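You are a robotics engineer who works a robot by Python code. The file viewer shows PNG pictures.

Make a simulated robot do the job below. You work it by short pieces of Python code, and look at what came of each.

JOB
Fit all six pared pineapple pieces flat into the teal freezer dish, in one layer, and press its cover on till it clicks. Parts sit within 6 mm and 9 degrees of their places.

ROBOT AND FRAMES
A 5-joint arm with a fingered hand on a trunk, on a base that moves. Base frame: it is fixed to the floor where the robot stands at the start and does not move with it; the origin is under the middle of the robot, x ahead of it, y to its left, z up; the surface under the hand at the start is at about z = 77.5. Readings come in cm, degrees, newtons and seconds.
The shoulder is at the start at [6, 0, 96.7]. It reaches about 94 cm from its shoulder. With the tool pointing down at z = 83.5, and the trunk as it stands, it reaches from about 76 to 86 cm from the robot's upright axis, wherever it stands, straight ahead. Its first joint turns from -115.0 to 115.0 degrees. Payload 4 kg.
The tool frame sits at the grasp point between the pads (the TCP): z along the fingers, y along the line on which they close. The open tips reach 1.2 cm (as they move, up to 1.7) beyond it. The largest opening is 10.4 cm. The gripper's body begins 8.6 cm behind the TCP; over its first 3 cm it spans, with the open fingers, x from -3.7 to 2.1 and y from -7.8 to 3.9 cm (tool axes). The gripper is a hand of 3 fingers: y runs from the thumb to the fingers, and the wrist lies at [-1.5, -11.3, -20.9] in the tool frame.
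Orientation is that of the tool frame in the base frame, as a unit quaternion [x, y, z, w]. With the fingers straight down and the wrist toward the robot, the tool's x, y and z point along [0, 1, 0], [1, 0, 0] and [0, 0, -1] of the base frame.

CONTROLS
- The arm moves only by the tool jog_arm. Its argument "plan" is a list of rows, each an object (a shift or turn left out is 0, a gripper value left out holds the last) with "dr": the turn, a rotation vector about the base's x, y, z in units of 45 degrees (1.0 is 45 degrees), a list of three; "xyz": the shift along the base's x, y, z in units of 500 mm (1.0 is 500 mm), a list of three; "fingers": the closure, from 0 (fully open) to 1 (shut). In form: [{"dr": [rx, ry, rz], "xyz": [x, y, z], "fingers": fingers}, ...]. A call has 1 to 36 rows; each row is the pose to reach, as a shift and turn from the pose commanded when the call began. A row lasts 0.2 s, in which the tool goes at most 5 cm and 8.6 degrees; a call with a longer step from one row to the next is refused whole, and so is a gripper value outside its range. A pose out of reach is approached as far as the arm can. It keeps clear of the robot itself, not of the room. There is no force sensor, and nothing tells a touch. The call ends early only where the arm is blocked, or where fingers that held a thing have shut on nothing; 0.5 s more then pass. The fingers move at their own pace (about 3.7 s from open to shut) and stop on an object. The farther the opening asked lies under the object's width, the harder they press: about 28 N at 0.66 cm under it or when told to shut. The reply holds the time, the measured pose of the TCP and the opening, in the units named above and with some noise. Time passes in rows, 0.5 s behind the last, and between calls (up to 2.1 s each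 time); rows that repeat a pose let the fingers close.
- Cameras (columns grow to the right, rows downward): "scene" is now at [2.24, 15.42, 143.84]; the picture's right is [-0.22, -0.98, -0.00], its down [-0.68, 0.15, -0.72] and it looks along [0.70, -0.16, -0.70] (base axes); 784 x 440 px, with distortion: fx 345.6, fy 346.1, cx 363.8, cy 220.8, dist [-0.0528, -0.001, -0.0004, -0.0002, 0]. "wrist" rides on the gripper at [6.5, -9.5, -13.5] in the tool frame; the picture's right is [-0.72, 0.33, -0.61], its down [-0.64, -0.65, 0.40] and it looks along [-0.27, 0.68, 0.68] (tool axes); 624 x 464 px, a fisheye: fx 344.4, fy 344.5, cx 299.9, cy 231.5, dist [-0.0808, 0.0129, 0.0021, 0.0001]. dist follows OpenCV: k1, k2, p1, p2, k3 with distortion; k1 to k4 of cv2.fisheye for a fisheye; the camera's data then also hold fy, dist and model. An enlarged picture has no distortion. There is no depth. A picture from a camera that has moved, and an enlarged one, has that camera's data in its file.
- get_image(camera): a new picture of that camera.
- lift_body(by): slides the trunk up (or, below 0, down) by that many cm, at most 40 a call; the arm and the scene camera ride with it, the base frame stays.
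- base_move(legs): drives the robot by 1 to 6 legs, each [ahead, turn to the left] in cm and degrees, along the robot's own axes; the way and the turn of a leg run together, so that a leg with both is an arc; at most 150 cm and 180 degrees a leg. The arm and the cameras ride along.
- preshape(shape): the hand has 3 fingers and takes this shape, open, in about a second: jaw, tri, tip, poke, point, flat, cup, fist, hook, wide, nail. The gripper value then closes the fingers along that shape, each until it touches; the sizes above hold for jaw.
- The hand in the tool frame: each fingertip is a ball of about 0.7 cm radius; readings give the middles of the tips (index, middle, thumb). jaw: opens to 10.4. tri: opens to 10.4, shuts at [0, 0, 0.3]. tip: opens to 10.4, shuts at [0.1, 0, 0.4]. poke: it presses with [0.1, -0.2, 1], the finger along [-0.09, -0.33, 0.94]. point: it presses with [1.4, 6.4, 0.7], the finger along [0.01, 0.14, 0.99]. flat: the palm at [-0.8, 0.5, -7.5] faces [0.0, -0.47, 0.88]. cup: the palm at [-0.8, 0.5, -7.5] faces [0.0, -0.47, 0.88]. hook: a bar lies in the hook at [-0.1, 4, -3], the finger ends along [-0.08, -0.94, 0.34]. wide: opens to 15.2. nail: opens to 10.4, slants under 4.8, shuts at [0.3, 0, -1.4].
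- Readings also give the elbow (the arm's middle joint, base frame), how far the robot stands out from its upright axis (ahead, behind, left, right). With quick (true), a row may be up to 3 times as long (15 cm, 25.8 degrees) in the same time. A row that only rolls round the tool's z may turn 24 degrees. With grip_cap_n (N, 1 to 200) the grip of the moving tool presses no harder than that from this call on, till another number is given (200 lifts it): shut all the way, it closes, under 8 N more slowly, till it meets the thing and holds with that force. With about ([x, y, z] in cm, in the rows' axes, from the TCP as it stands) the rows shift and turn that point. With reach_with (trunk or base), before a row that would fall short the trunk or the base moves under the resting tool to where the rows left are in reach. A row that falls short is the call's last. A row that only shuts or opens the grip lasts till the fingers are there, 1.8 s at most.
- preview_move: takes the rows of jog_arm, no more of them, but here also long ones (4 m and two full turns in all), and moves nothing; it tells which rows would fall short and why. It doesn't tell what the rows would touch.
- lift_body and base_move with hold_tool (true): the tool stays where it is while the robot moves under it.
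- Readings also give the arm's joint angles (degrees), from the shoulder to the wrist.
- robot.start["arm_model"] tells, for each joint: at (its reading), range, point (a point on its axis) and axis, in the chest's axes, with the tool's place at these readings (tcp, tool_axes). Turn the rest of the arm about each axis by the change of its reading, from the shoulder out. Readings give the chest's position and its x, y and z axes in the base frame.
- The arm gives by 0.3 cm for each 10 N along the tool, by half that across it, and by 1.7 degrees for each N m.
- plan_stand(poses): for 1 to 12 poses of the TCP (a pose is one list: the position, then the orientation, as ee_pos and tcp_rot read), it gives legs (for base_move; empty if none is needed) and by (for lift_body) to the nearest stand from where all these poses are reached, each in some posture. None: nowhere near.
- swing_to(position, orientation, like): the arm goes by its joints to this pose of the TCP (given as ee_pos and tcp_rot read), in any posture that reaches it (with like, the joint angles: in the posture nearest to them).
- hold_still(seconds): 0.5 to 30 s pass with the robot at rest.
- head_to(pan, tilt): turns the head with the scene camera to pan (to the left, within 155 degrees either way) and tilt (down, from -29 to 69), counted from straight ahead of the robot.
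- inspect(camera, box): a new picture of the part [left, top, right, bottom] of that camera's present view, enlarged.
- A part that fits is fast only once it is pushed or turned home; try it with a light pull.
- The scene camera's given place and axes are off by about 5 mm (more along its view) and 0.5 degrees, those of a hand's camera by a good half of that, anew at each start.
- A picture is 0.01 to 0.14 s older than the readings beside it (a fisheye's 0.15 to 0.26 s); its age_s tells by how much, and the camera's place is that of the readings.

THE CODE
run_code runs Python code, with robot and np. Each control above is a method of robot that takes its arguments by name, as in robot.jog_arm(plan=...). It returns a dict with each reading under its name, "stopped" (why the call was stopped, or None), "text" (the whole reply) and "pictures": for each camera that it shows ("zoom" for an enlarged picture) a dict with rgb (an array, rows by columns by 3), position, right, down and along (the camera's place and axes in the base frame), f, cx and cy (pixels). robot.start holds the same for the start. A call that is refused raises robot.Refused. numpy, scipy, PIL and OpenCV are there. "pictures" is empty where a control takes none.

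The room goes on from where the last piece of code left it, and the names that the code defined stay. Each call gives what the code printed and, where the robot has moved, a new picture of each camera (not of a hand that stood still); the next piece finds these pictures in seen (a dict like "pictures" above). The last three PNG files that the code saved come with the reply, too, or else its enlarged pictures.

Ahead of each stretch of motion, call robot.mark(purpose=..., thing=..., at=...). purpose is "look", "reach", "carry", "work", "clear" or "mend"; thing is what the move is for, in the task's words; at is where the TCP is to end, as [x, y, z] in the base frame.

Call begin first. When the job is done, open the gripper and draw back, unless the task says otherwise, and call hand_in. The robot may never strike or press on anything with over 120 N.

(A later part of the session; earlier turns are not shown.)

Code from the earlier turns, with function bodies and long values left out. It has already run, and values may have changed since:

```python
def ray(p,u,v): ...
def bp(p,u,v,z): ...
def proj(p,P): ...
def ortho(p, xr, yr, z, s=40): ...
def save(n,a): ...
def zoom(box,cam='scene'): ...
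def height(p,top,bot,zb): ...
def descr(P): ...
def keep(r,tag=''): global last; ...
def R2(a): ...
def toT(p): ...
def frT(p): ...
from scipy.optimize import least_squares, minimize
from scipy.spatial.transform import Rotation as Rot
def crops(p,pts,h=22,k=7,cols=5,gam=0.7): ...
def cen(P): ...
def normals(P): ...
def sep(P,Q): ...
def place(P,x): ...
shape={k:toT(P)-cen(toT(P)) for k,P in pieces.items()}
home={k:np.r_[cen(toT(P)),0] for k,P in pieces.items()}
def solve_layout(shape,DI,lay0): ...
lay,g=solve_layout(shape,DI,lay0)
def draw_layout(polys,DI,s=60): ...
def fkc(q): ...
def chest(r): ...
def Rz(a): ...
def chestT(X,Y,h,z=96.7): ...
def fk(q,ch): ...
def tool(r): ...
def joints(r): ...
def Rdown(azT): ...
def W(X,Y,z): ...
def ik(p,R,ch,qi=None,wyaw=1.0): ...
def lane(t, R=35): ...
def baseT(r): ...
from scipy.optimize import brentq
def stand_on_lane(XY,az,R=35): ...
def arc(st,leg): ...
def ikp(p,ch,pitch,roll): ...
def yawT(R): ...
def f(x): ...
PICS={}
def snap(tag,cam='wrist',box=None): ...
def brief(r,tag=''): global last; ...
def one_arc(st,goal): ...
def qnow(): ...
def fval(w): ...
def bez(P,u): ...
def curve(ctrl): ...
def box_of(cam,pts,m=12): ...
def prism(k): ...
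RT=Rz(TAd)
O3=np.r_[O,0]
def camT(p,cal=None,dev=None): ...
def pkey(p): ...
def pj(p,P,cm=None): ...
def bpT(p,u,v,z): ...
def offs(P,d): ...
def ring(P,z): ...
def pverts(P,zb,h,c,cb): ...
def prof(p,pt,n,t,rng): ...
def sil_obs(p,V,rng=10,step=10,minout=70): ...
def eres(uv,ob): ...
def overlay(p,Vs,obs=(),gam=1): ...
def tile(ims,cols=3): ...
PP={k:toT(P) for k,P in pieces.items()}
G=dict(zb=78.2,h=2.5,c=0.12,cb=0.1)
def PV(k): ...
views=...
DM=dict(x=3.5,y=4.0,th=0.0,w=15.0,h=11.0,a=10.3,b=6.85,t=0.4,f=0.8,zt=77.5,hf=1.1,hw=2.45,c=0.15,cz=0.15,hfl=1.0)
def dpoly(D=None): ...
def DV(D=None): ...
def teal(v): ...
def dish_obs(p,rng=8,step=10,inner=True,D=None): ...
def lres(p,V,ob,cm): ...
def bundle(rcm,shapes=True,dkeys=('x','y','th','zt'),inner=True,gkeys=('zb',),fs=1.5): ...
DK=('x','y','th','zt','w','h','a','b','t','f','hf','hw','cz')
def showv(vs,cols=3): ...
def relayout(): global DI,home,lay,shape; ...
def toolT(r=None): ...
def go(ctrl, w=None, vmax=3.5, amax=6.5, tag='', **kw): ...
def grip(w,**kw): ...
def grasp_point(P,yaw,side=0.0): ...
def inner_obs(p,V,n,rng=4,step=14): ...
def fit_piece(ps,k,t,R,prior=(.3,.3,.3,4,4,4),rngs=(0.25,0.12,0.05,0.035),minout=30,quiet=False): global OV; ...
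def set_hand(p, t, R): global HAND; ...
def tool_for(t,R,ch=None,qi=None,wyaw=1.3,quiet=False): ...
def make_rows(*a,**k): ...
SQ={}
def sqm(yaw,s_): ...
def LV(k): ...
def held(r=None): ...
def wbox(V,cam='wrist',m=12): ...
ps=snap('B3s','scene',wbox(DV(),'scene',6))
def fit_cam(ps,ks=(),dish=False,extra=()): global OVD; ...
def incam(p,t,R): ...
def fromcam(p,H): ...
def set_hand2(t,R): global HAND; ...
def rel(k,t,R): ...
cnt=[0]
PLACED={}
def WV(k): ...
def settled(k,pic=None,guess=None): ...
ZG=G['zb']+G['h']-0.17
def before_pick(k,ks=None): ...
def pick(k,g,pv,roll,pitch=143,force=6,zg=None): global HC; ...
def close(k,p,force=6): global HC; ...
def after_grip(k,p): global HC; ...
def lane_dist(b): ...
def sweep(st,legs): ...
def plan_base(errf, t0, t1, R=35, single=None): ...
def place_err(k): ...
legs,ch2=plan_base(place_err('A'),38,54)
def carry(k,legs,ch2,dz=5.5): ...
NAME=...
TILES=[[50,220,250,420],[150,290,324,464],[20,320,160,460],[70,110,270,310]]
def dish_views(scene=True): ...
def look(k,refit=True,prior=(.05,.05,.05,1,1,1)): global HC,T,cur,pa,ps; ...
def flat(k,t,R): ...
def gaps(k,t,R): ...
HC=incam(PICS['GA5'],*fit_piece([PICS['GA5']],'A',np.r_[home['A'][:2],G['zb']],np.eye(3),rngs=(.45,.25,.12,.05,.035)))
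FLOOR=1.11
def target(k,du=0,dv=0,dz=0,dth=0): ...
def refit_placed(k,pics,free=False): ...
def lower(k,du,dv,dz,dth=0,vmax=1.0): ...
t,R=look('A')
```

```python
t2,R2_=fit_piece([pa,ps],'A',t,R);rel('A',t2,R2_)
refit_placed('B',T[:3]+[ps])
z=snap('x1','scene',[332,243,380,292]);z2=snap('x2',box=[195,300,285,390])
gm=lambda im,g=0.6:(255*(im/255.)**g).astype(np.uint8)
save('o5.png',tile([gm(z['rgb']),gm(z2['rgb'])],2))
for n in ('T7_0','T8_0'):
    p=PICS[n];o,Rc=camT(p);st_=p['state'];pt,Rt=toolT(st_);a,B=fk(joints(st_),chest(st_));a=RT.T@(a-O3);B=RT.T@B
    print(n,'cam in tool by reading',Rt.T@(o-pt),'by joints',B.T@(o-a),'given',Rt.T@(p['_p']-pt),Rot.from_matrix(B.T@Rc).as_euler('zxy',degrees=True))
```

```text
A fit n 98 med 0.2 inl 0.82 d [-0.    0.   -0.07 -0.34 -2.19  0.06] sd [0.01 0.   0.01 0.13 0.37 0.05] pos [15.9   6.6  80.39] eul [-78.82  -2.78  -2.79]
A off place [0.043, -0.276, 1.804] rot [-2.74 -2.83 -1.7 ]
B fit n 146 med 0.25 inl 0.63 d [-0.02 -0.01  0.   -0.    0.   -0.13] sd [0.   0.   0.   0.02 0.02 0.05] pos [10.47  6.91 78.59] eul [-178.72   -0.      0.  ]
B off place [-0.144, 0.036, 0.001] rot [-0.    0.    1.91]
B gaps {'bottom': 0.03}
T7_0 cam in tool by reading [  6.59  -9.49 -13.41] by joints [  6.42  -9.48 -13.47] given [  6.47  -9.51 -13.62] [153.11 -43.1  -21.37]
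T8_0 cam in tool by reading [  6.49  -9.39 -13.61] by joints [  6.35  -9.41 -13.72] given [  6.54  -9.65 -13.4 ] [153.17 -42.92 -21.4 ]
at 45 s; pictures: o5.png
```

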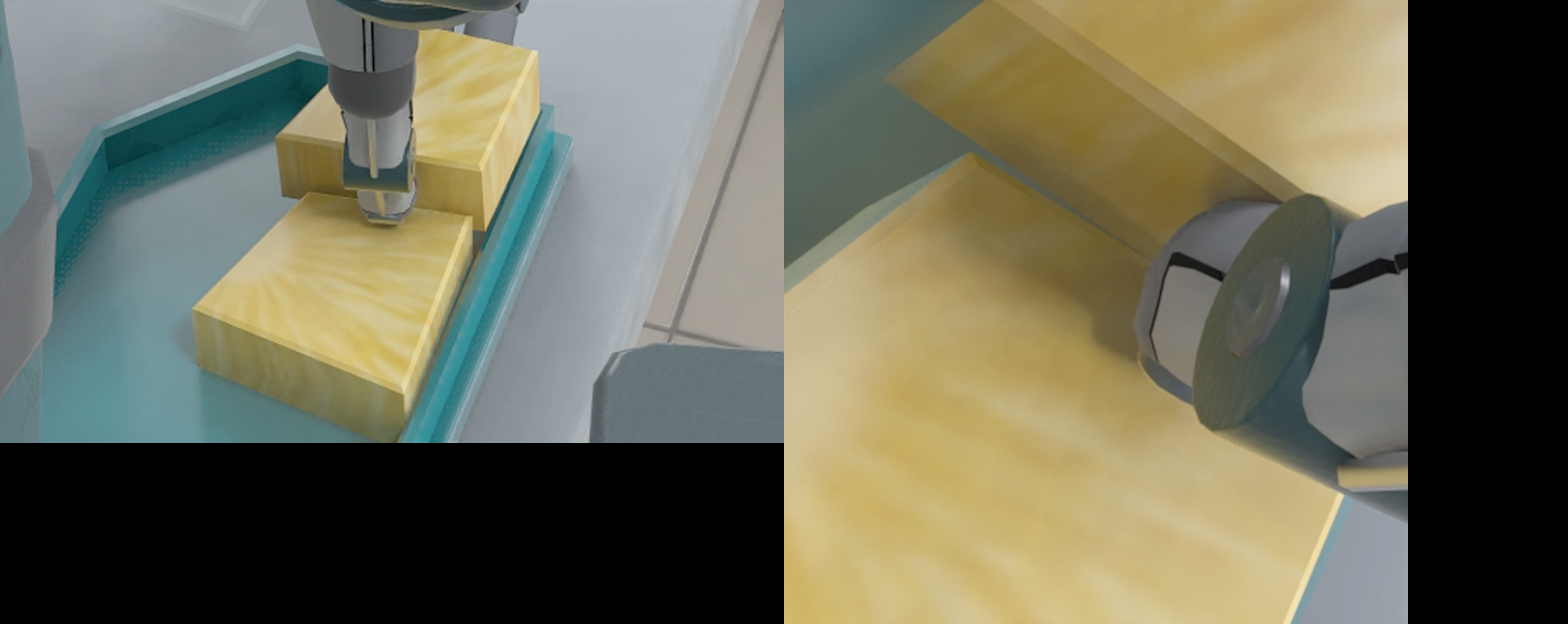

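```python
def lower(k,du,dv,dz,dth=0,vmax=1.0,wyaw=2.0):
    c,e,q=tool_for(*target(k,du,dv,dz,dth),qi=joints(last),wyaw=wyaw);z0=fk(qnow(),chest(last))[0][2];gaps(k,*target(k,du,dv,dz,dth))
    return go([[c[0],c[1],z0*0.8+c[2]*0.2,c[3],c[4]],[c[0],c[1],z0*0.5+c[2]*0.5,c[3],c[4]],c],vmax=vmax)
lower('A',-0.03,0.03,1.4,vmax=0.4)
t,R=look('A')
```

```text
q [ 97.49  15.16 126.51   1.82   1.03] rot err [-3.04 -0.27 -0.5 ] pos err 0.0
A gaps {'bottom': 0.12, 'right': 0.12, 'B': 0.14}
 stopped None t 46.2 tcpT [16.17  7.2 ] 82.2 yaw 5.2 up [0.013, -0.006, -1.0] w 4.31 q [ 97.2  15.1 126.3   2.    1.1] base [-30.76  -5.35 103.34] 96.64 tips [[0.54, 2.88, 0.43], [-1.15, 2.73, 0.22], [-0.14, -3.03, 0.29]]
cam dev [-0.04  0.04  0.06  0.11  0.27 -0.13] n 263 med 0.12 inl 0.97
cam dev [-0.    0.02  0.   -0.02  0.08 -0.07] n 118 med 0.07 inl 0.87
as before: A off place [-0.016, 0.064, 1.448] rot [-3.13 -0.37 -0.28]
A fit n 70 med 0.27 inl 0.69 d [ 0.06 -0.07 -0.03  0.22  1.07  2.55] sd [0.01 0.01 0.01 0.23 0.07 0.12] pos [15.87  6.87 80.01] eul [-74.91  -2.92   0.57]
A off place [0.013, -0.004, 1.421] rot [-2.91  0.63  2.29]
A gaps {'bottom': 0.01, 'right': -0.02, 'B': 0.21}
at 46 s; pictures: scene, wrist, look9.png
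```

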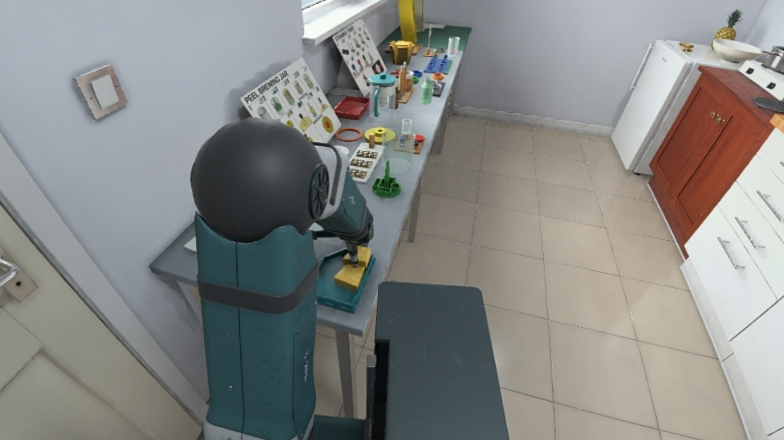

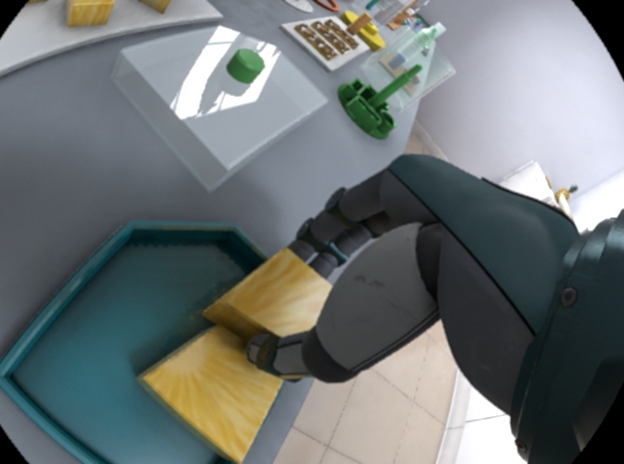

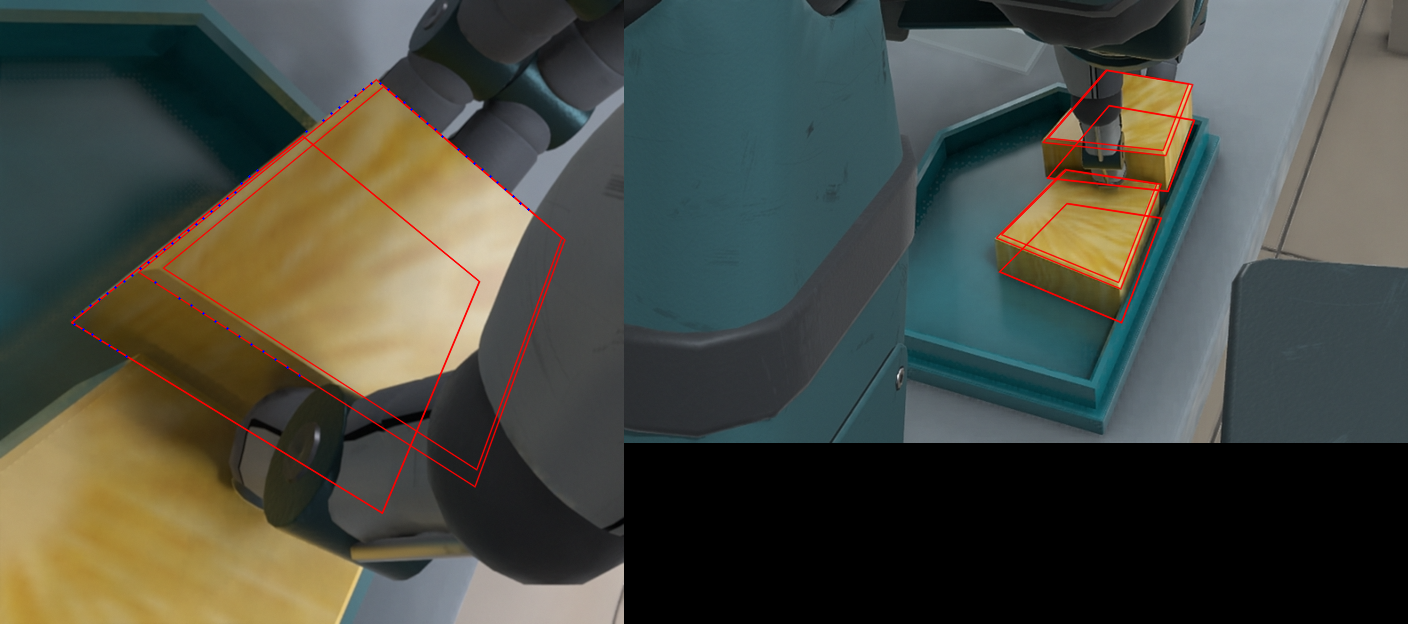

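```python
z=snap('x1','scene',[340,255,368,278]);z2=snap('x2',box=[215,315,285,385])
save('o6.png',tile([gm(z['rgb']),gm(z2['rgb'])],2))
refit_placed('B',T[:3]+[ps])
o,Rc=camT(T[0]);print(o-toolT()[1]@np.array([6.43,-9.4,-13.45]))
```

```text
B fit n 120 med 0.42 inl 0.62 d [-0.    0.12 -0.    0.   -0.    0.22] sd [0.   0.   0.   0.02 0.02 0.06] pos [10.47  7.02 78.58] eul [-178.49    0.     -0.  ]
B off place [-0.145, 0.153, -0.001] rot [ 0.   -0.    2.13]
B gaps {'bottom': 0.13}
[16.09  7.13 82.14]
at 46 s; pictures: o6.png
```

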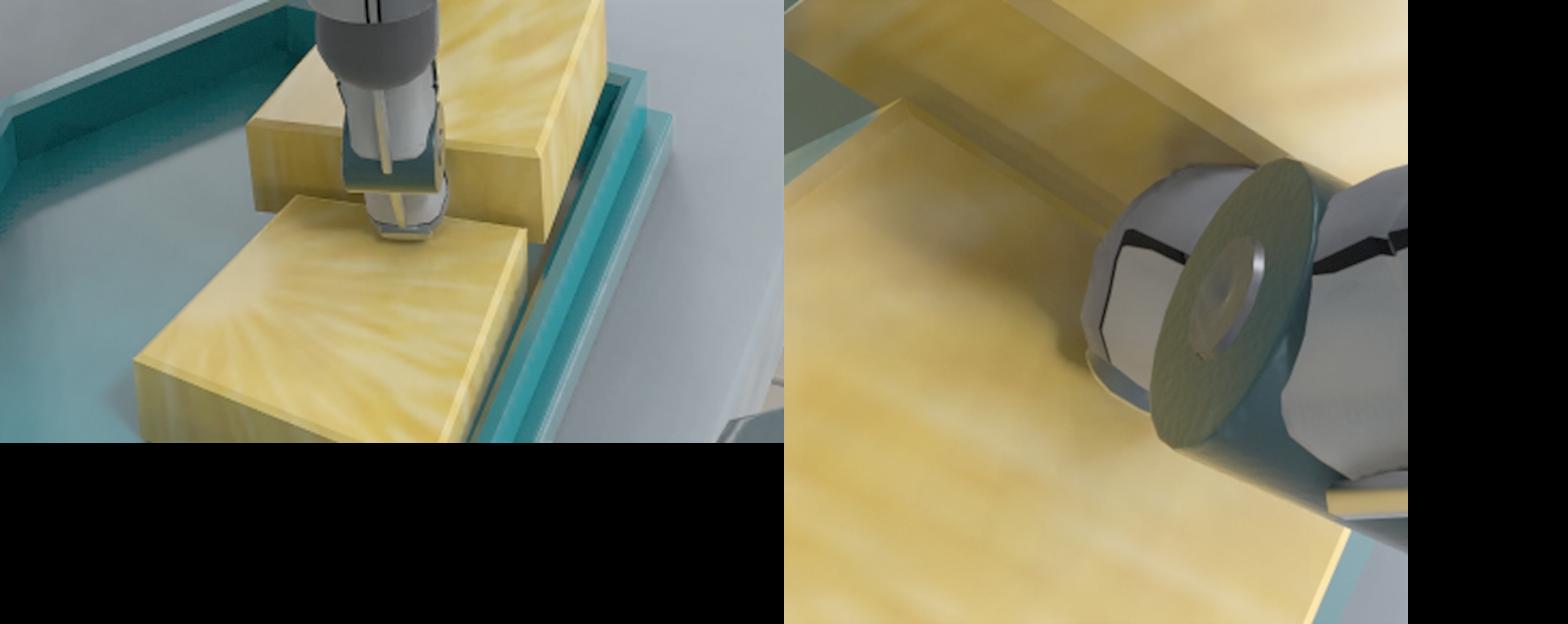

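```python
def nudge(dx,dy,dz,w=None,vmax=0.5):
    pm=RT.T@(fk(qnow(),chest(last))[0]-O3);return go([[pm[0]+dx,pm[1]+dy,pm[2]+dz,None,None]],w=w,vmax=vmax)
nudge(-0.05,0,0.27)
t,R=look('A',prior=(.1,.1,.1,2,2,3));refit_placed('B',T[:3]+[ps])
z=snap('x1','scene',[340,255,368,278]);z2=snap('x2',box=[215,315,285,385])
save('o7.png',tile([gm(z['rgb']),gm(z2['rgb'])],2))
def tcpv(p=None): return camT(p or T[0])[0]-toolT()[1]@np.array([6.43,-9.4,-13.45])
print(tcpv())
```

```text
stopped None t 47.0 tcpT [16.13  7.2 ] 82.24 yaw 5.3 up [0.011, -0.003, -1.0] w 4.31 q [ 97.2  14.9 126.4   2.    1.1] base [-30.75  -5.35 103.34] 96.63 tips [[0.54, 2.88, 0.43], [-1.15, 2.73, 0.22], [-0.05, -3.11, 0.25]]
cam dev [-0.06  0.02  0.09  0.04  0.21 -0.11] n 264 med 0.13 inl 0.97
cam dev [-0.02  0.02  0.02 -0.02  0.08 -0.06] n 122 med 0.09 inl 0.84
as before: A off place [-0.028, 0.024, 1.43] rot [-2.89  0.64  2.3 ]
A fit n 78 med 0.21 inl 0.85 d [ 0.02 -0.   -0.01  0.59  0.3  -0.11] sd [0.01 0.01 0.01 0.16 0.07 0.08] pos [15.83  6.92 80.01] eul [-75.    -2.31   0.89]
A off place [-0.02, 0.042, 1.421] rot [-2.3   0.93  2.2 ]
A gaps {'bottom': 0.06, 'right': 0.02, 'B': 0.17}
B fit n 118 med 0.25 inl 0.75 d [ 0.    0.01 -0.    0.   -0.    0.07] sd [0.   0.   0.   0.02 0.02 0.06] pos [10.47  7.04 78.58] eul [-178.42    0.     -0.  ]
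B off place [-0.145, 0.166, -0.001] rot [ 0.  -0.   2.2]
B gaps {'bottom': 0.14}
[16.09  7.15 82.18]
at 47 s; pictures: scene, wrist, look10.png, o7.png
```

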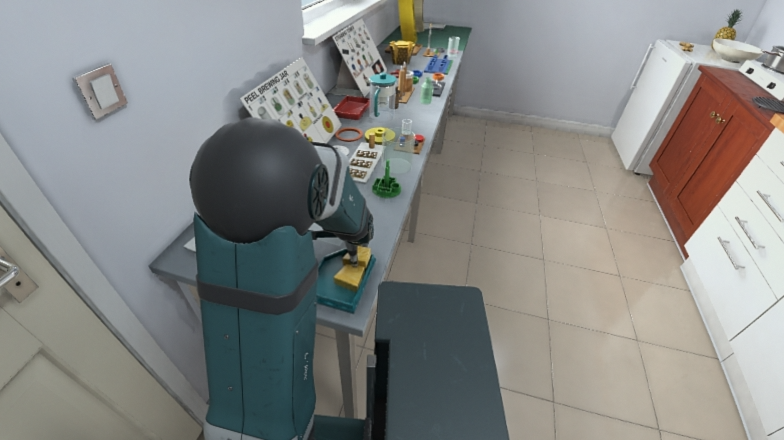

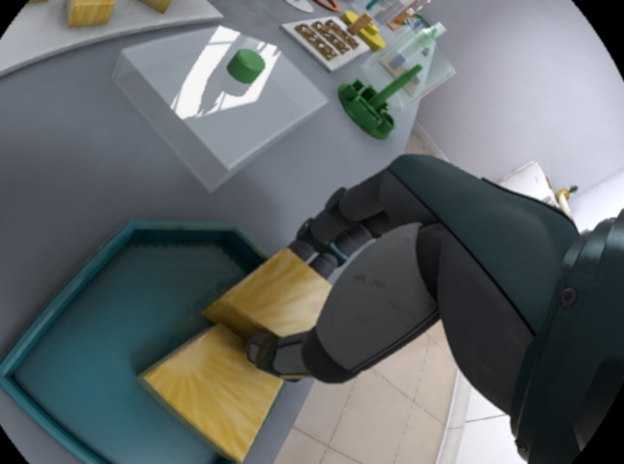

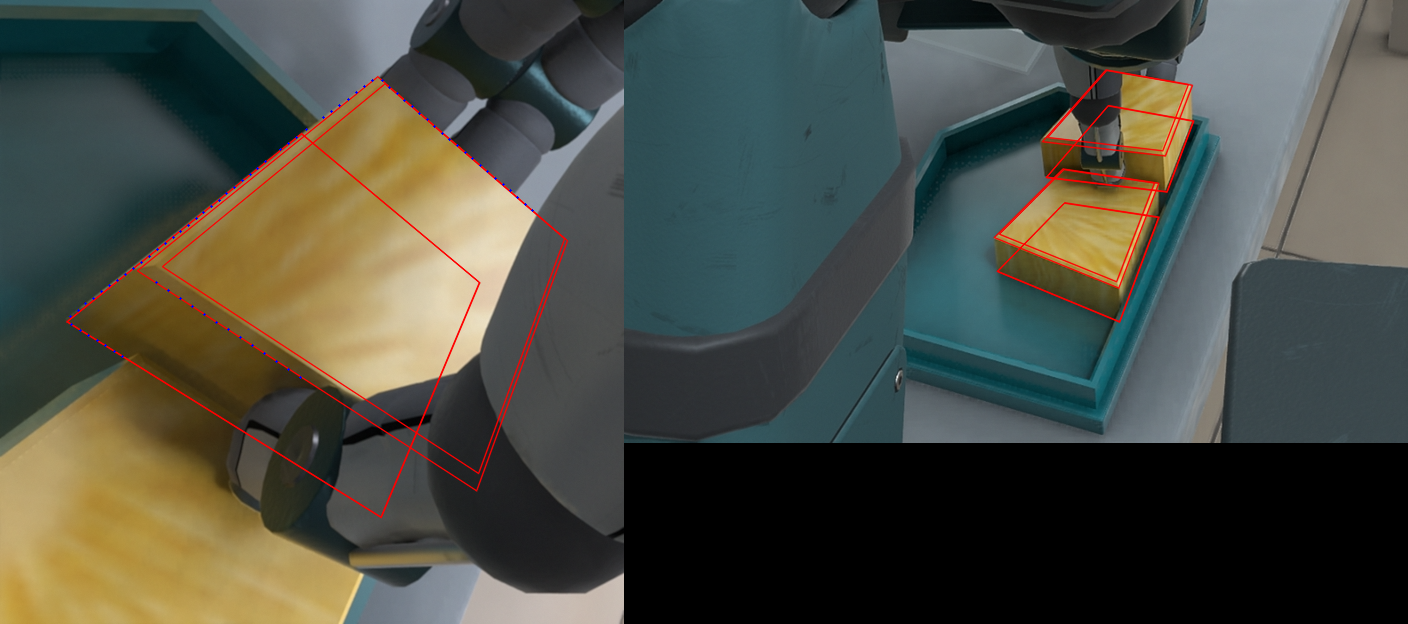

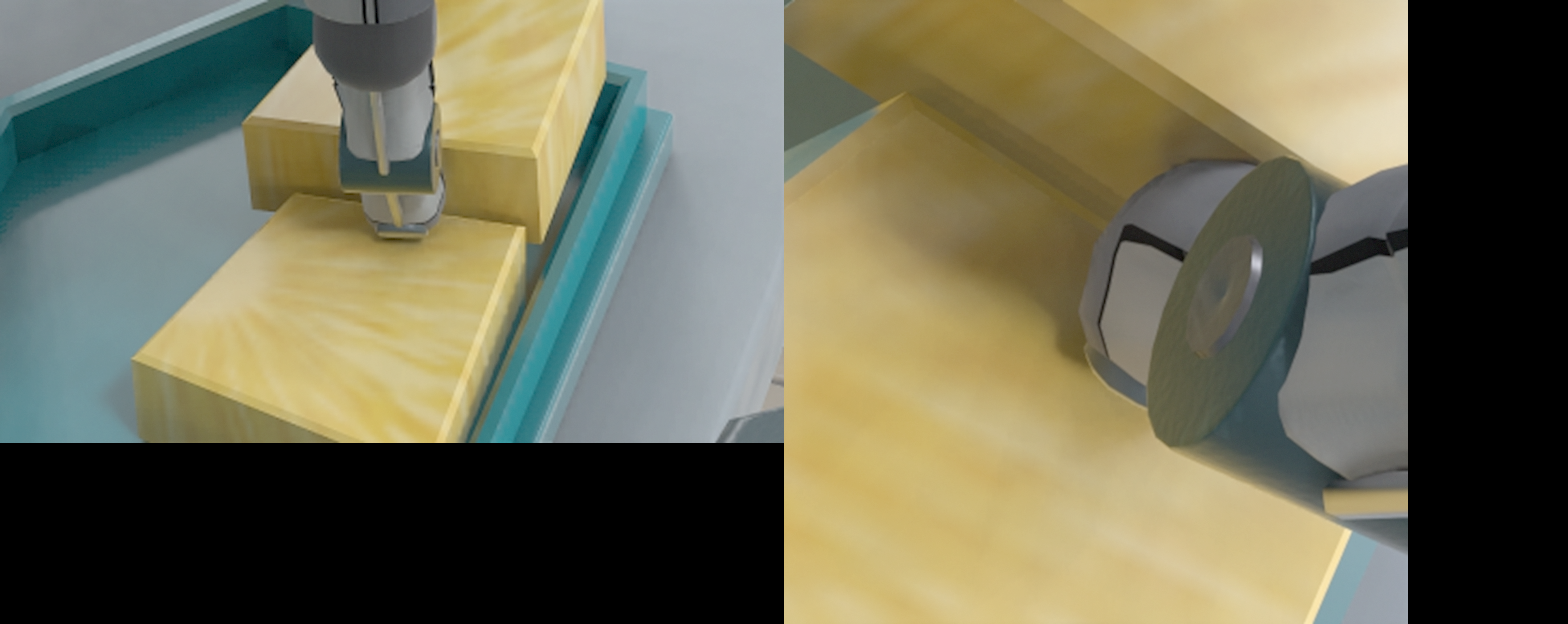

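```python
robot.mark(purpose='clear',thing=NAME['A'],at=W(16.1,7.15,86).tolist())
up=[0,0,0.27/50]
brief(robot.jog_arm(plan=[dict(xyz=up),dict(xyz=up),dict(xyz=up,fingers=fval(6.2))]))
def settled(k,others=()):
    global T,ps,pa
    SQ.pop(k,None);t,R=target(k);T,ps=dish_views();pa=snap('S%d'%cnt[0],box=wbox(LV(k)@R.T+t,m=25))
    PLACED[k]=(t,R);refit_placed(k,[pa,ps],True);o=OV[0]
    for j in others: refit_placed(j,T[:3]+[ps])
    save('set%d.png'%cnt[0],np.hstack([o,np.pad(gm(ps['rgb'],.8),((0,624-443),(0,0),(0,0)))]));print(tcpv())
settled('A','B')
```

```text
stopped None t 48.5 tcpT [15.96  7.08] 82.48 yaw 5.2 up [0.012, -0.002, -1.0] w 6.17 q [ 97.2  14.5 126.7   2.    1.1] base [-30.73  -5.34 103.34] 96.64 tips [[0.62, 3.84, 0.5], [-1.01, 3.76, 0.41], [0.02, -3.89, 0.33]]
cam dev [-0.14 -0.06  0.04 -0.01  0.15 -0.08] n 295 med 0.11 inl 0.97
cam dev [-0.02  0.02  0.01 -0.02  0.08 -0.06] n 120 med 0.09 inl 0.87
A fit n 85 med 0.22 inl 0.8 d [-0.19  0.3   0.06 -0.86  2.38  0.32] sd [0.01 0.01 0.01 0.16 0.28 0.09] pos [15.59  7.15 78.64] eul [-76.88  -0.87   2.38]
A off place [-0.267, 0.272, 0.059] rot [-0.86  2.38  0.32]
A gaps {'bottom': 0.35, 'right': 0.35, 'B': -0.09}
B fit n 129 med 0.24 inl 0.67 d [-0.03 -0.02  0.   -0.   -0.   -0.34] sd [0.   0.   0.   0.02 0.02 0.05] pos [10.44  7.01 78.59] eul [-178.76   -0.     -0.  ]
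B off place [-0.178, 0.144, 0.001] rot [-0.   -0.    1.87]
B gaps {'bottom': 0.14, 'A': -0.04}
[15.99  7.14 82.38]
at 49 s; pictures: scene, wrist, set11.png
```

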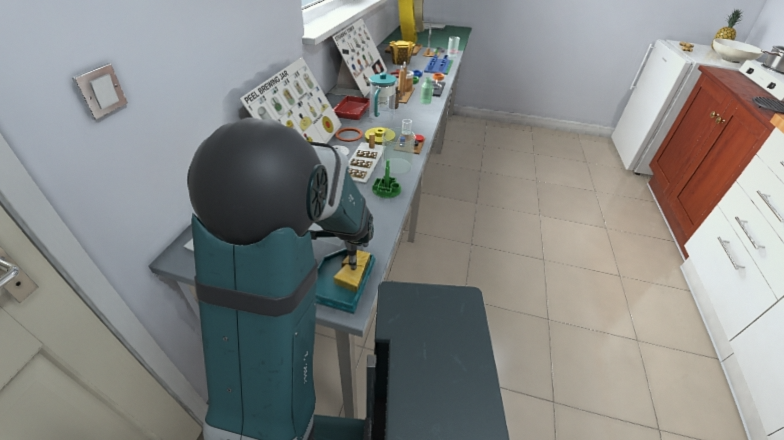

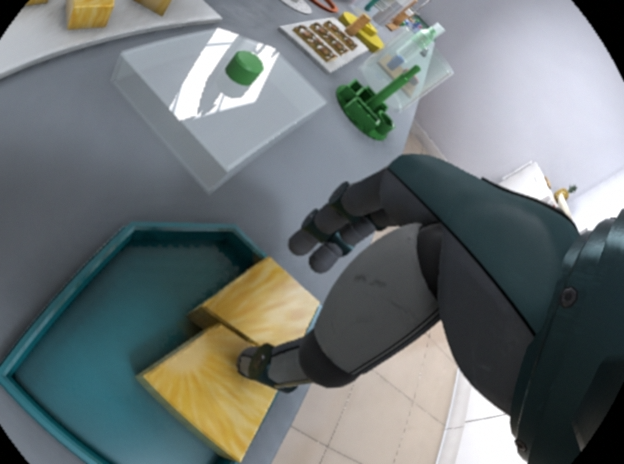

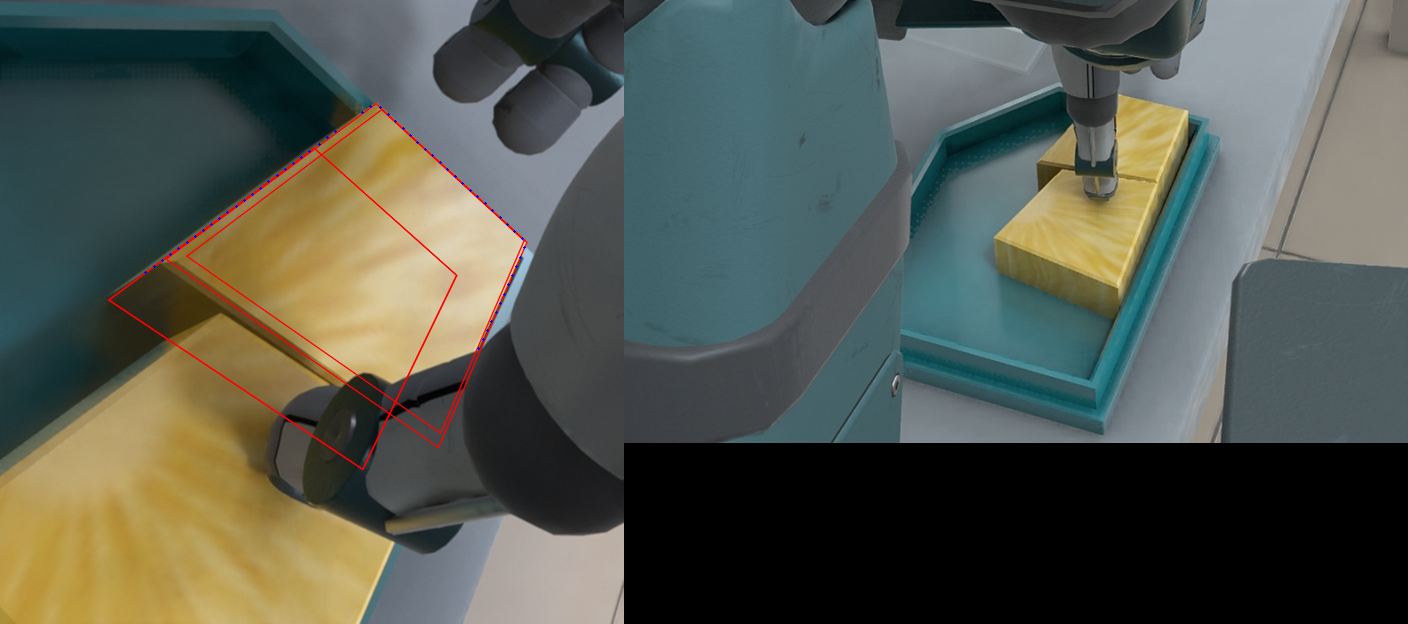

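```python
refit_placed('A',[pa,ps]);save('o8.png',tile(OV,2))
def plan_base(errf,t0,t1,R=35,single=None,hmax=None):
    st=baseT(last);z=last['chest position'][2]
    def ln(t):
        b=list(lane(t,R))
        if hmax: b[2]=min(b[2],hmax)
        return b
    t=brentq(lambda t:errf(chestT(*ln(t),z)),t0,t1,xtol=0.02);goal=np.array(ln(t));print('lane t',round(t,1),goal)
    l=one_arc(st,goal);best=None
    for n in (1,2):
        x0=np.array(l) if n==1 else np.r_[l,l]/2
        if n==2: x0[3]=goal[2]-st[2]-x0[1]
        def f(x):
            legs=x.reshape(-1,2);S=sweep(st,legs);ld=np.array([lane_dist(b) for b in S])
            return np.r_[30*errf(chestT(*S[-1],z)),(S[-1,2]-goal[2])/(1.5 if hmax else 4),(ld[-1]-R)/0.7,np.minimum(ld-R+0.8,0)*1.5,(ld-R)*0.1,(x-x0)*0.005]
        r=least_squares(f,x0,x_scale=5,jac=lambda x:np.array([(f(x+0.05*e)-f(x-0.05*e))/0.1 for e in np.eye(len(x))]).T,max_nfev=15)
        best=r.x.reshape(-1,2);S=sweep(st,best);print(n,'cost',round(r.cost,2),best.ravel(),'end',S[-1],'least way to leg',min(lane_dist(b) for b in S).round(1),'err',round(errf(chestT(*S[-1],z)),2))
        if (r.cost<2.5 and single is None) or single: break
    return best.tolist(),chestT(*S[-1],z)
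def pick_err(g,yaw,roll=0): return lambda ch:yawT(ikp(W(*g,81),ch,143,roll)[2])-yaw
g=grasp_point(PP['E'],24,side=-0.2);print(g,np.degrees(np.arctan2(*normals(PP['E']).T[::-1])))
legs,ch2=plan_base(pick_err(g,24),50,72)
q2=ikp(W(*g,86),ch2,143,0)[0];print(q2,toT(fk(q2,chest(last))[0]))
for b in sweep(baseT(last),legs)[1::2]: print(b,toT(fk(q2,chestT(*b))[0]))
y=np.array([np.cos(np.radians(24)),np.sin(np.radians(24))]);print('thumb back',g-y*4.8,PP['C'],PP['E'])
```

```text
A fit n 91 med 0.4 inl 0.65 d [ 0.06 -0.   -0.   -0.    0.01  0.39] sd [0.   0.   0.   0.02 0.02 0.06] pos [15.65  7.15 78.58] eul [-76.46  -0.     0.01]
A off place [-0.209, 0.272, -0.0] rot [-0.    0.01  0.72]
A gaps {'bottom': 0.34, 'right': 0.27, 'B': 0.03}
index,middle,thumb 2.52 2.21 2.95 width 3.92
[29.7 44.7] [-139.35  -34.47   13.96   54.92  150.67]
lane t 61.6 [-32.     9.57  90.  ]
1 cost 0.14 [ 14.96 -14.56] end [-32.31   9.5   88.78] least way to leg 34.7 err 0.0
[64.78 38.84 79.98 24.18  0.  ] [20.43 44.33]
[-31.35  -2.41 100.43] [22.27 44.59]
[-31.81   0.54  97.52] [24.12 44.76]
[-32.13   3.52  94.61] [25.98 44.84]
[-32.29   6.5   91.69] [27.84 44.82]
[-32.31   9.5   88.78] [29.7 44.7]
thumb back [25.31 42.75] [[17.41 42.35]
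 [21.92 40.44]
 [23.76 47.1 ]
 [17.9  47.64]] [[27.17 44.81]
 [30.69 40.71]
 [32.16 42.86]
 [30.72 48.67]
 [29.73 49.36]]
at 49 s; pictures: o8.png
```

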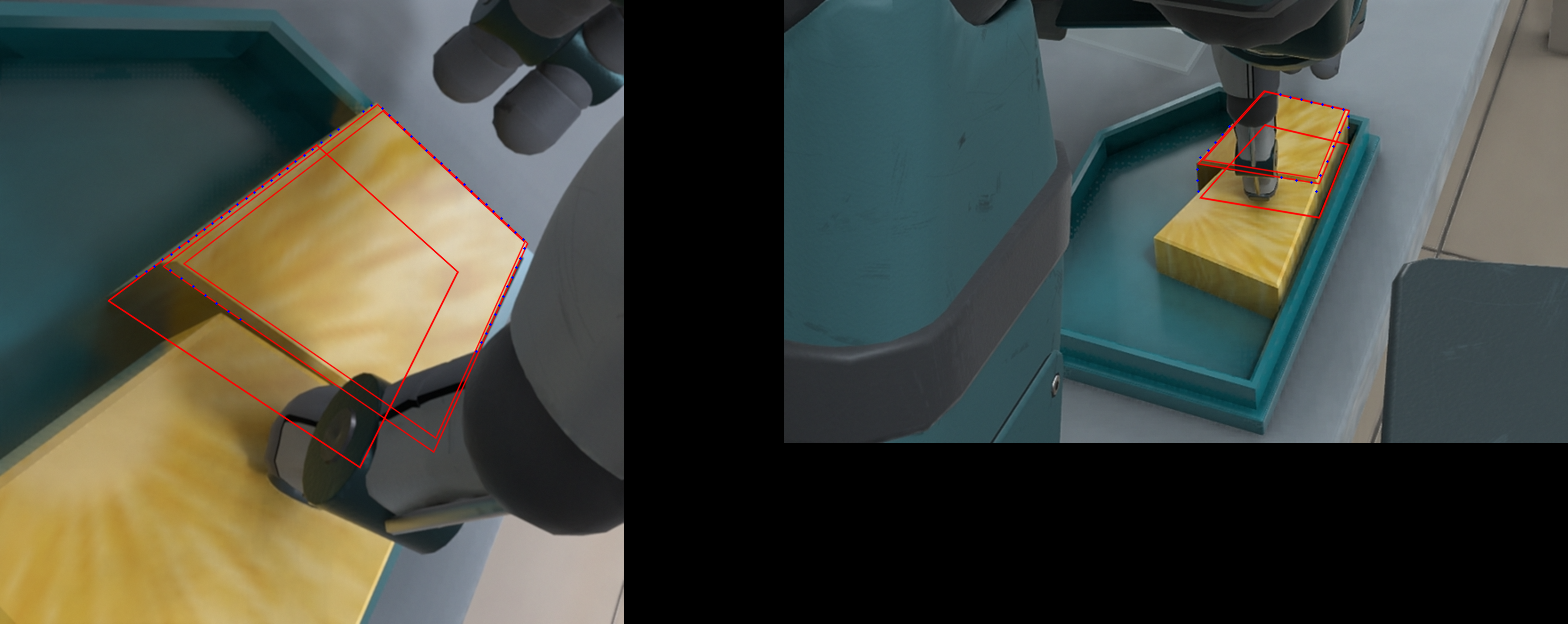

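```python
def reach(k,g,legs,ch2,w,roll=0,z=85):
    q2=ikp(W(*g,z),ch2,143,roll)[0];pn=fk(q2,chest(last))[0];gg=toT(pn);p0=toolT()[0]
    robot.mark(purpose='reach',thing=NAME[k],at=W(*g,ZG).tolist())
    r=go([[p0[0],p0[1],p0[2]+6,None,None],[p0[0],p0[1],p0[2]+7,None,None],[*gg,z+3,143,roll],[*gg,pn[2],143,roll]],w=w,vmax=3.2)
    if r['stopped']: return
    if legs: brief(robot.base_move(legs=legs),'base')
ZG=G['zb']+G['h']-0.12
reach('E',g,legs,ch2,None)
p,pv=before_pick('E');views[p['tag']]='E'
ps=snap('sE','scene',wbox(np.vstack([DV(),DV()+[0,0,2]]),'scene',3))
```

```text
stopped None t 51.9 tcpT [20.59 44.37] 84.88 yaw 38.9 up [-0.004, -0.004, -1.0] w 6.2 q [64.7 40.1 79.8 23.2 -0.3] base [-30.72  -5.32 103.34] 96.64 tips [[0.62, 3.84, 0.5], [-1.01, 3.76, 0.41], [0.02, -3.89, 0.33]]
base stopped None t 53.5 tcpT [29.55 45.16] 84.85 yaw 24.2 up [0.004, -0.001, -1.0] w 6.2 q [64.7 39.9 80.  23.   0.2] base [-32.43   9.45  89.06] 96.88 tips [[0.62, 3.84, 0.5], [-1.01, 3.76, 0.41], [0.02, -3.89, 0.33]]
cam dev [ 0.06 -0.02  0.02 -0.04  0.    0.15] n 91 med 0.13 inl 0.99
tcp by vision [29.57 45.18 84.96] reading [29.55 45.16 84.85]
at 53 s; pictures: scene, wrist, 160_zoom.png, 162_zoom.png
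```

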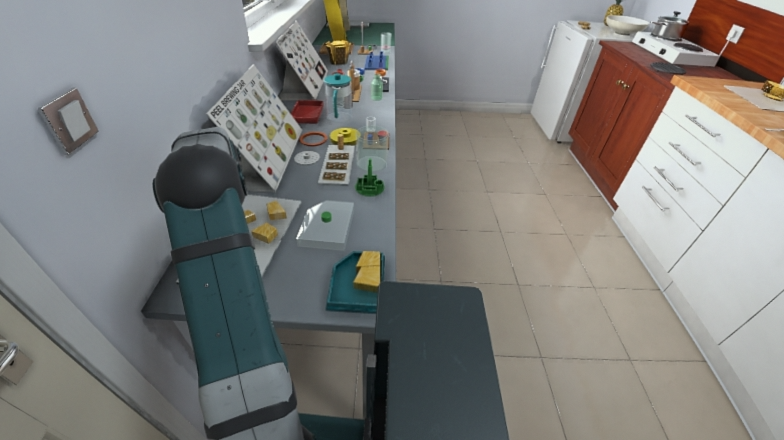

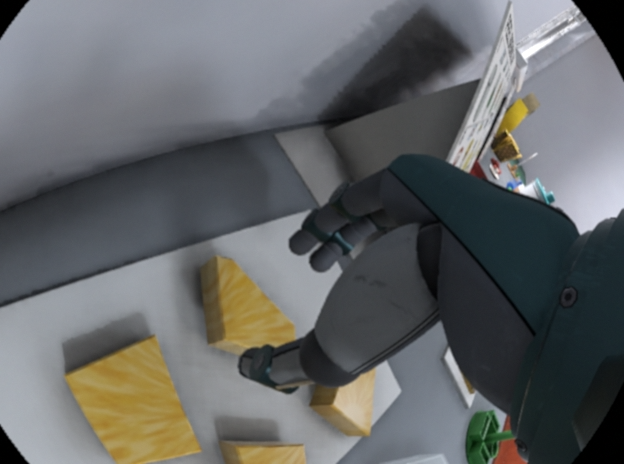

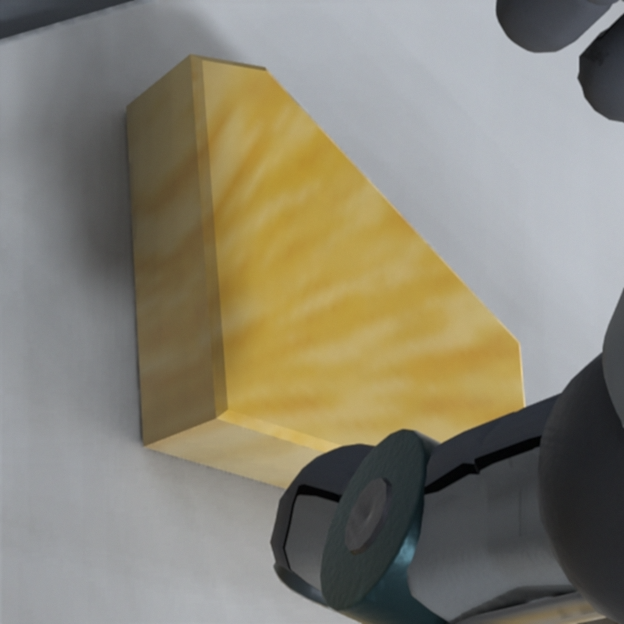

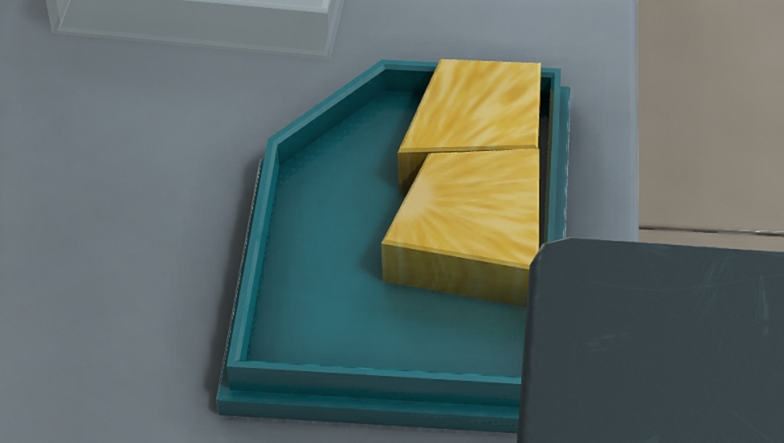

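```python
snap('wC5',box=[55,325,215,464]);views['wC5']='C';snap('sDF','scene',[240,190,310,255]);views['sDF']='DF';snap('cov2','scene',[290,195,362,255])
for i in range(2): OB,rr=bundle(0.08,True,DK,gkeys=('zb','h','c'),fs=0.7)
relayout()
for k,P in PP.items(): print(k,cen(P),descr(P))
fit_cam(PICS['sE'],dish=True)
for k in 'AB': refit_placed(k,[PICS['sE']])
g=grasp_point(PP['E'],24,side=-0.2)
pick('E',g,pv,0)
```

```text
med 0.09 {'wrist': array([ 0.14, -0.09,  0.06, -0.13, -0.3 ,  0.02]), 'scene': array([ 0.15,  0.12,  0.37,  0.31, -0.21,  0.06])} {'zb': 78.306, 'h': 2.514, 'c': 0.151, 'cb': 0.002} {'x': 3.465, 'y': 4.238, 'th': 0.125, 'zt': 77.51, 'w': 15.089, 'h': 11.078, 'a': 10.55, 'b': 7.051, 't': 0.397, 'f': 0.846, 'hf': 0.913, 'hw': 2.508, 'cz': 0.168}
med 0.09 {'wrist': array([ 0.14, -0.09,  0.05, -0.14, -0.3 , -0.  ]), 'scene': array([ 0.15,  0.13,  0.36,  0.32, -0.2 ,  0.05])} {'zb': 78.318, 'h': 2.515, 'c': 0.154, 'cb': 0.002} {'x': 3.467, 'y': 4.237, 'th': 0.124, 'zt': 77.518, 'w': 15.089, 'h': 11.078, 'a': 10.551, 'b': 7.051, 't': 0.397, 'f': 0.845, 'hf': 0.916, 'hw': 2.508, 'cz': 0.169}
gap 0.09436773264254976 {'A': ([12.395, 2.602], -77.5), 'B': ([7.16, 2.618], 179.3), 'C': ([2.862, 8.033], 5.1), 'D': ([2.134, 2.554], 23.6), 'E': ([11.94, 7.462], 34.5), 'F': ([7.64, 8.005], 56.2)}
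A [ 9.98 37.59] ('L', [5.63, 4.7, 4.22, 5.39], 'ang', [69.8, 95.3, 89.9, 105.0], 'area', np.float64(24.14))
B [12.26 46.6 ] ('L', [4.86, 6.13, 6.08, 4.43], 'ang', [114.7, 80.8, 79.7, 84.8], 'area', np.float64(28.15))
C [20.38 44.44] ('L', [4.89, 6.92, 5.88, 5.32], 'ang', [107.8, 82.4, 79.8, 90.0], 'area', np.float64(32.41))
D [24.32 35.86] ('L', [3.9, 4.04, 4.88, 5.47], 'ang', [90.0, 100.5, 97.4, 72.1], 'area', np.float64(20.43))
E [29.89 44.94] ('L', [5.4, 2.6, 5.98, 1.22, 5.21], 'ang', [110.1, 75.1, 131.5, 139.1, 84.2], 'area', np.float64(23.01))
F [33.67 35.71] ('L', [6.38, 3.12, 4.82, 4.82], 'ang', [65.5, 94.7, 100.8, 99.0], 'area', np.float64(21.38))
cam dev [ 0.03 -0.03  0.01 -0.03  0.09  0.01] n 151 med 0.07 inl 0.97
A fit n 38 med 0.23 inl 0.76 d [ 0.02  0.05  0.   -0.   -0.   -0.27] sd [0.01 0.01 0.   0.02 0.02 0.17] pos [15.66  7.2  78.63] eul [-76.73  -0.    -0.  ]
A off place [-0.193, 0.332, 0.0] rot [-0.   -0.    0.68]
A gaps {'bottom': 0.4, 'right': 0.26, 'B': 0.05}
B fit n 43 med 0.14 inl 0.98 d [ 0.03  0.01  0.   -0.    0.   -0.13] sd [0.01 0.01 0.   0.02 0.02 0.14] pos [10.46  7.02 78.63] eul [-178.89   -0.      0.  ]
B off place [-0.159, 0.152, 0.0] rot [-0.    0.    1.73]
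B gaps {'bottom': 0.16, 'A': 0.03}
index,middle,thumb 2.52 2.21 2.95 width 3.91
 stopped None t 54.8 tcpT [29.66 44.57] 80.72 yaw 24.0 up [0.0, 0.0, -1.0] w 6.2 q [65.  43.2 82.  17.8 -0.1] base [-32.43   9.4   88.98] 96.88 tips [[0.62, 3.84, 0.5], [-1.01, 3.76, 0.41], [0.02, -3.89, 0.33]]
cam dev [-0.02 -0.05 -0.08 -0.09  0.   -0.05] n 69 med 0.11 inl 0.96
tcp by vision [29.63 44.62 80.84] reading [29.66 44.57 80.72]
err [-0.05 -0.06  0.18]
NOT CLOSED
at 55 s; pictures: scene, wrist, 165_zoom.png, 166_zoom.png, 169_zoom.png
```

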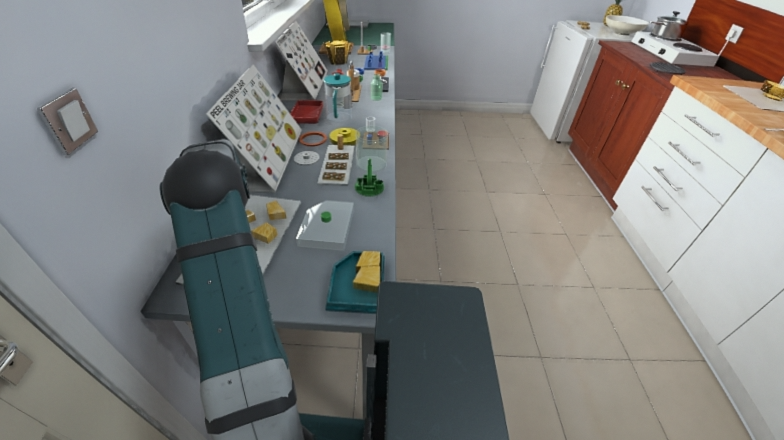

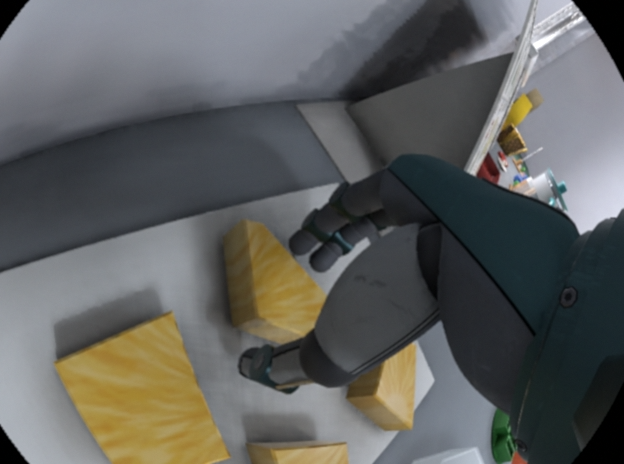

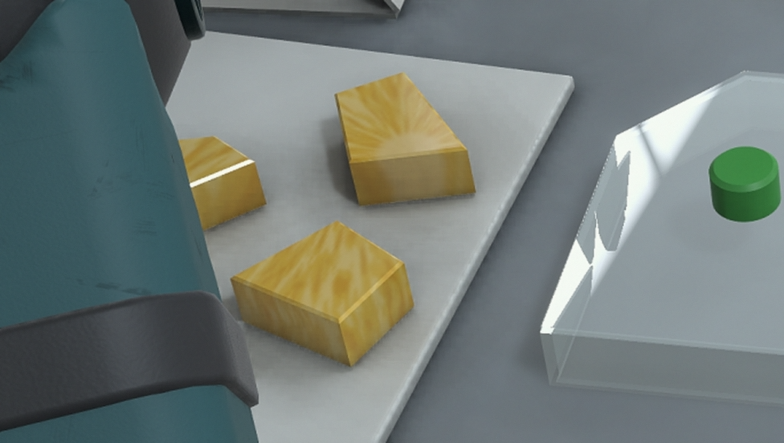

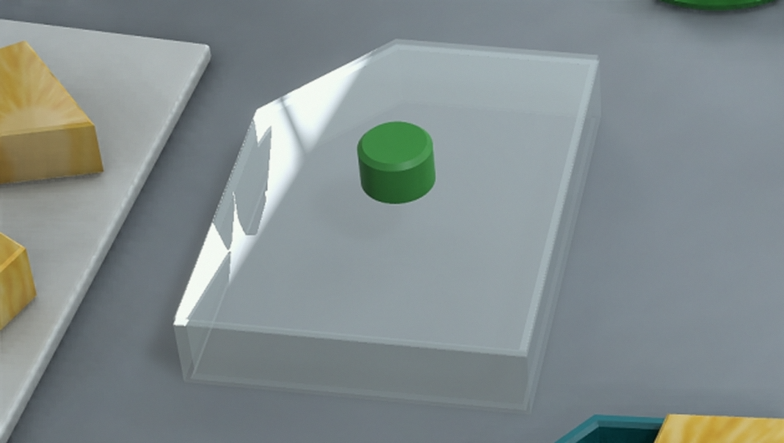

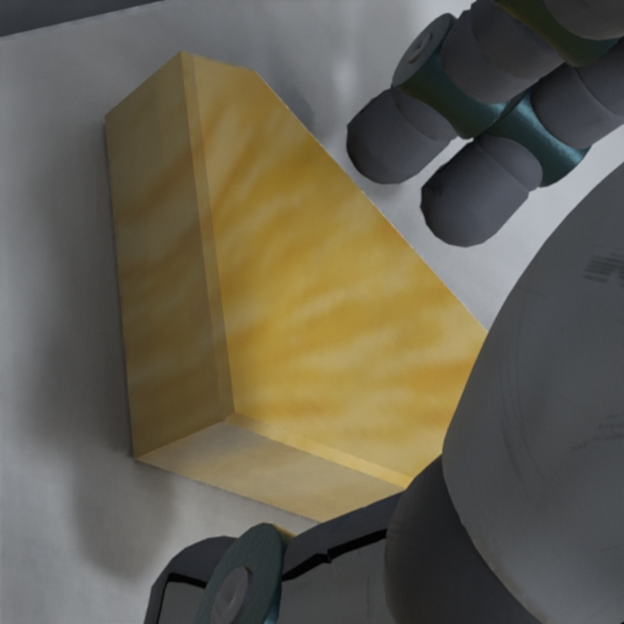

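```python
ZG=G['zb']+G['h']-0.12
nudge(0.03,0.03,-0.14)
p,pv=before_pick('E');print(pv[2]-ZG)
if abs(pv[2]-ZG)<0.15: close('E',p)
```

```text
stopped None t 55.5 tcpT [29.71 44.63] 80.46 yaw 24.0 up [0.0, 0.0, -1.0] w 6.2 q [65.  43.4 82.  17.6 -0.1] base [-32.43   9.4   88.99] 96.88 tips [[0.62, 3.84, 0.5], [-1.01, 3.76, 0.41], [0.02, -3.89, 0.33]]
cam dev [-0.1   0.01 -0.03 -0.06 -0.04 -0.15] n 70 med 0.11 inl 0.96
tcp by vision [29.64 44.66 80.52] reading [29.71 44.63 80.46]
-0.18829867200275885
at 56 s; pictures: scene, wrist, 173_zoom.png
```

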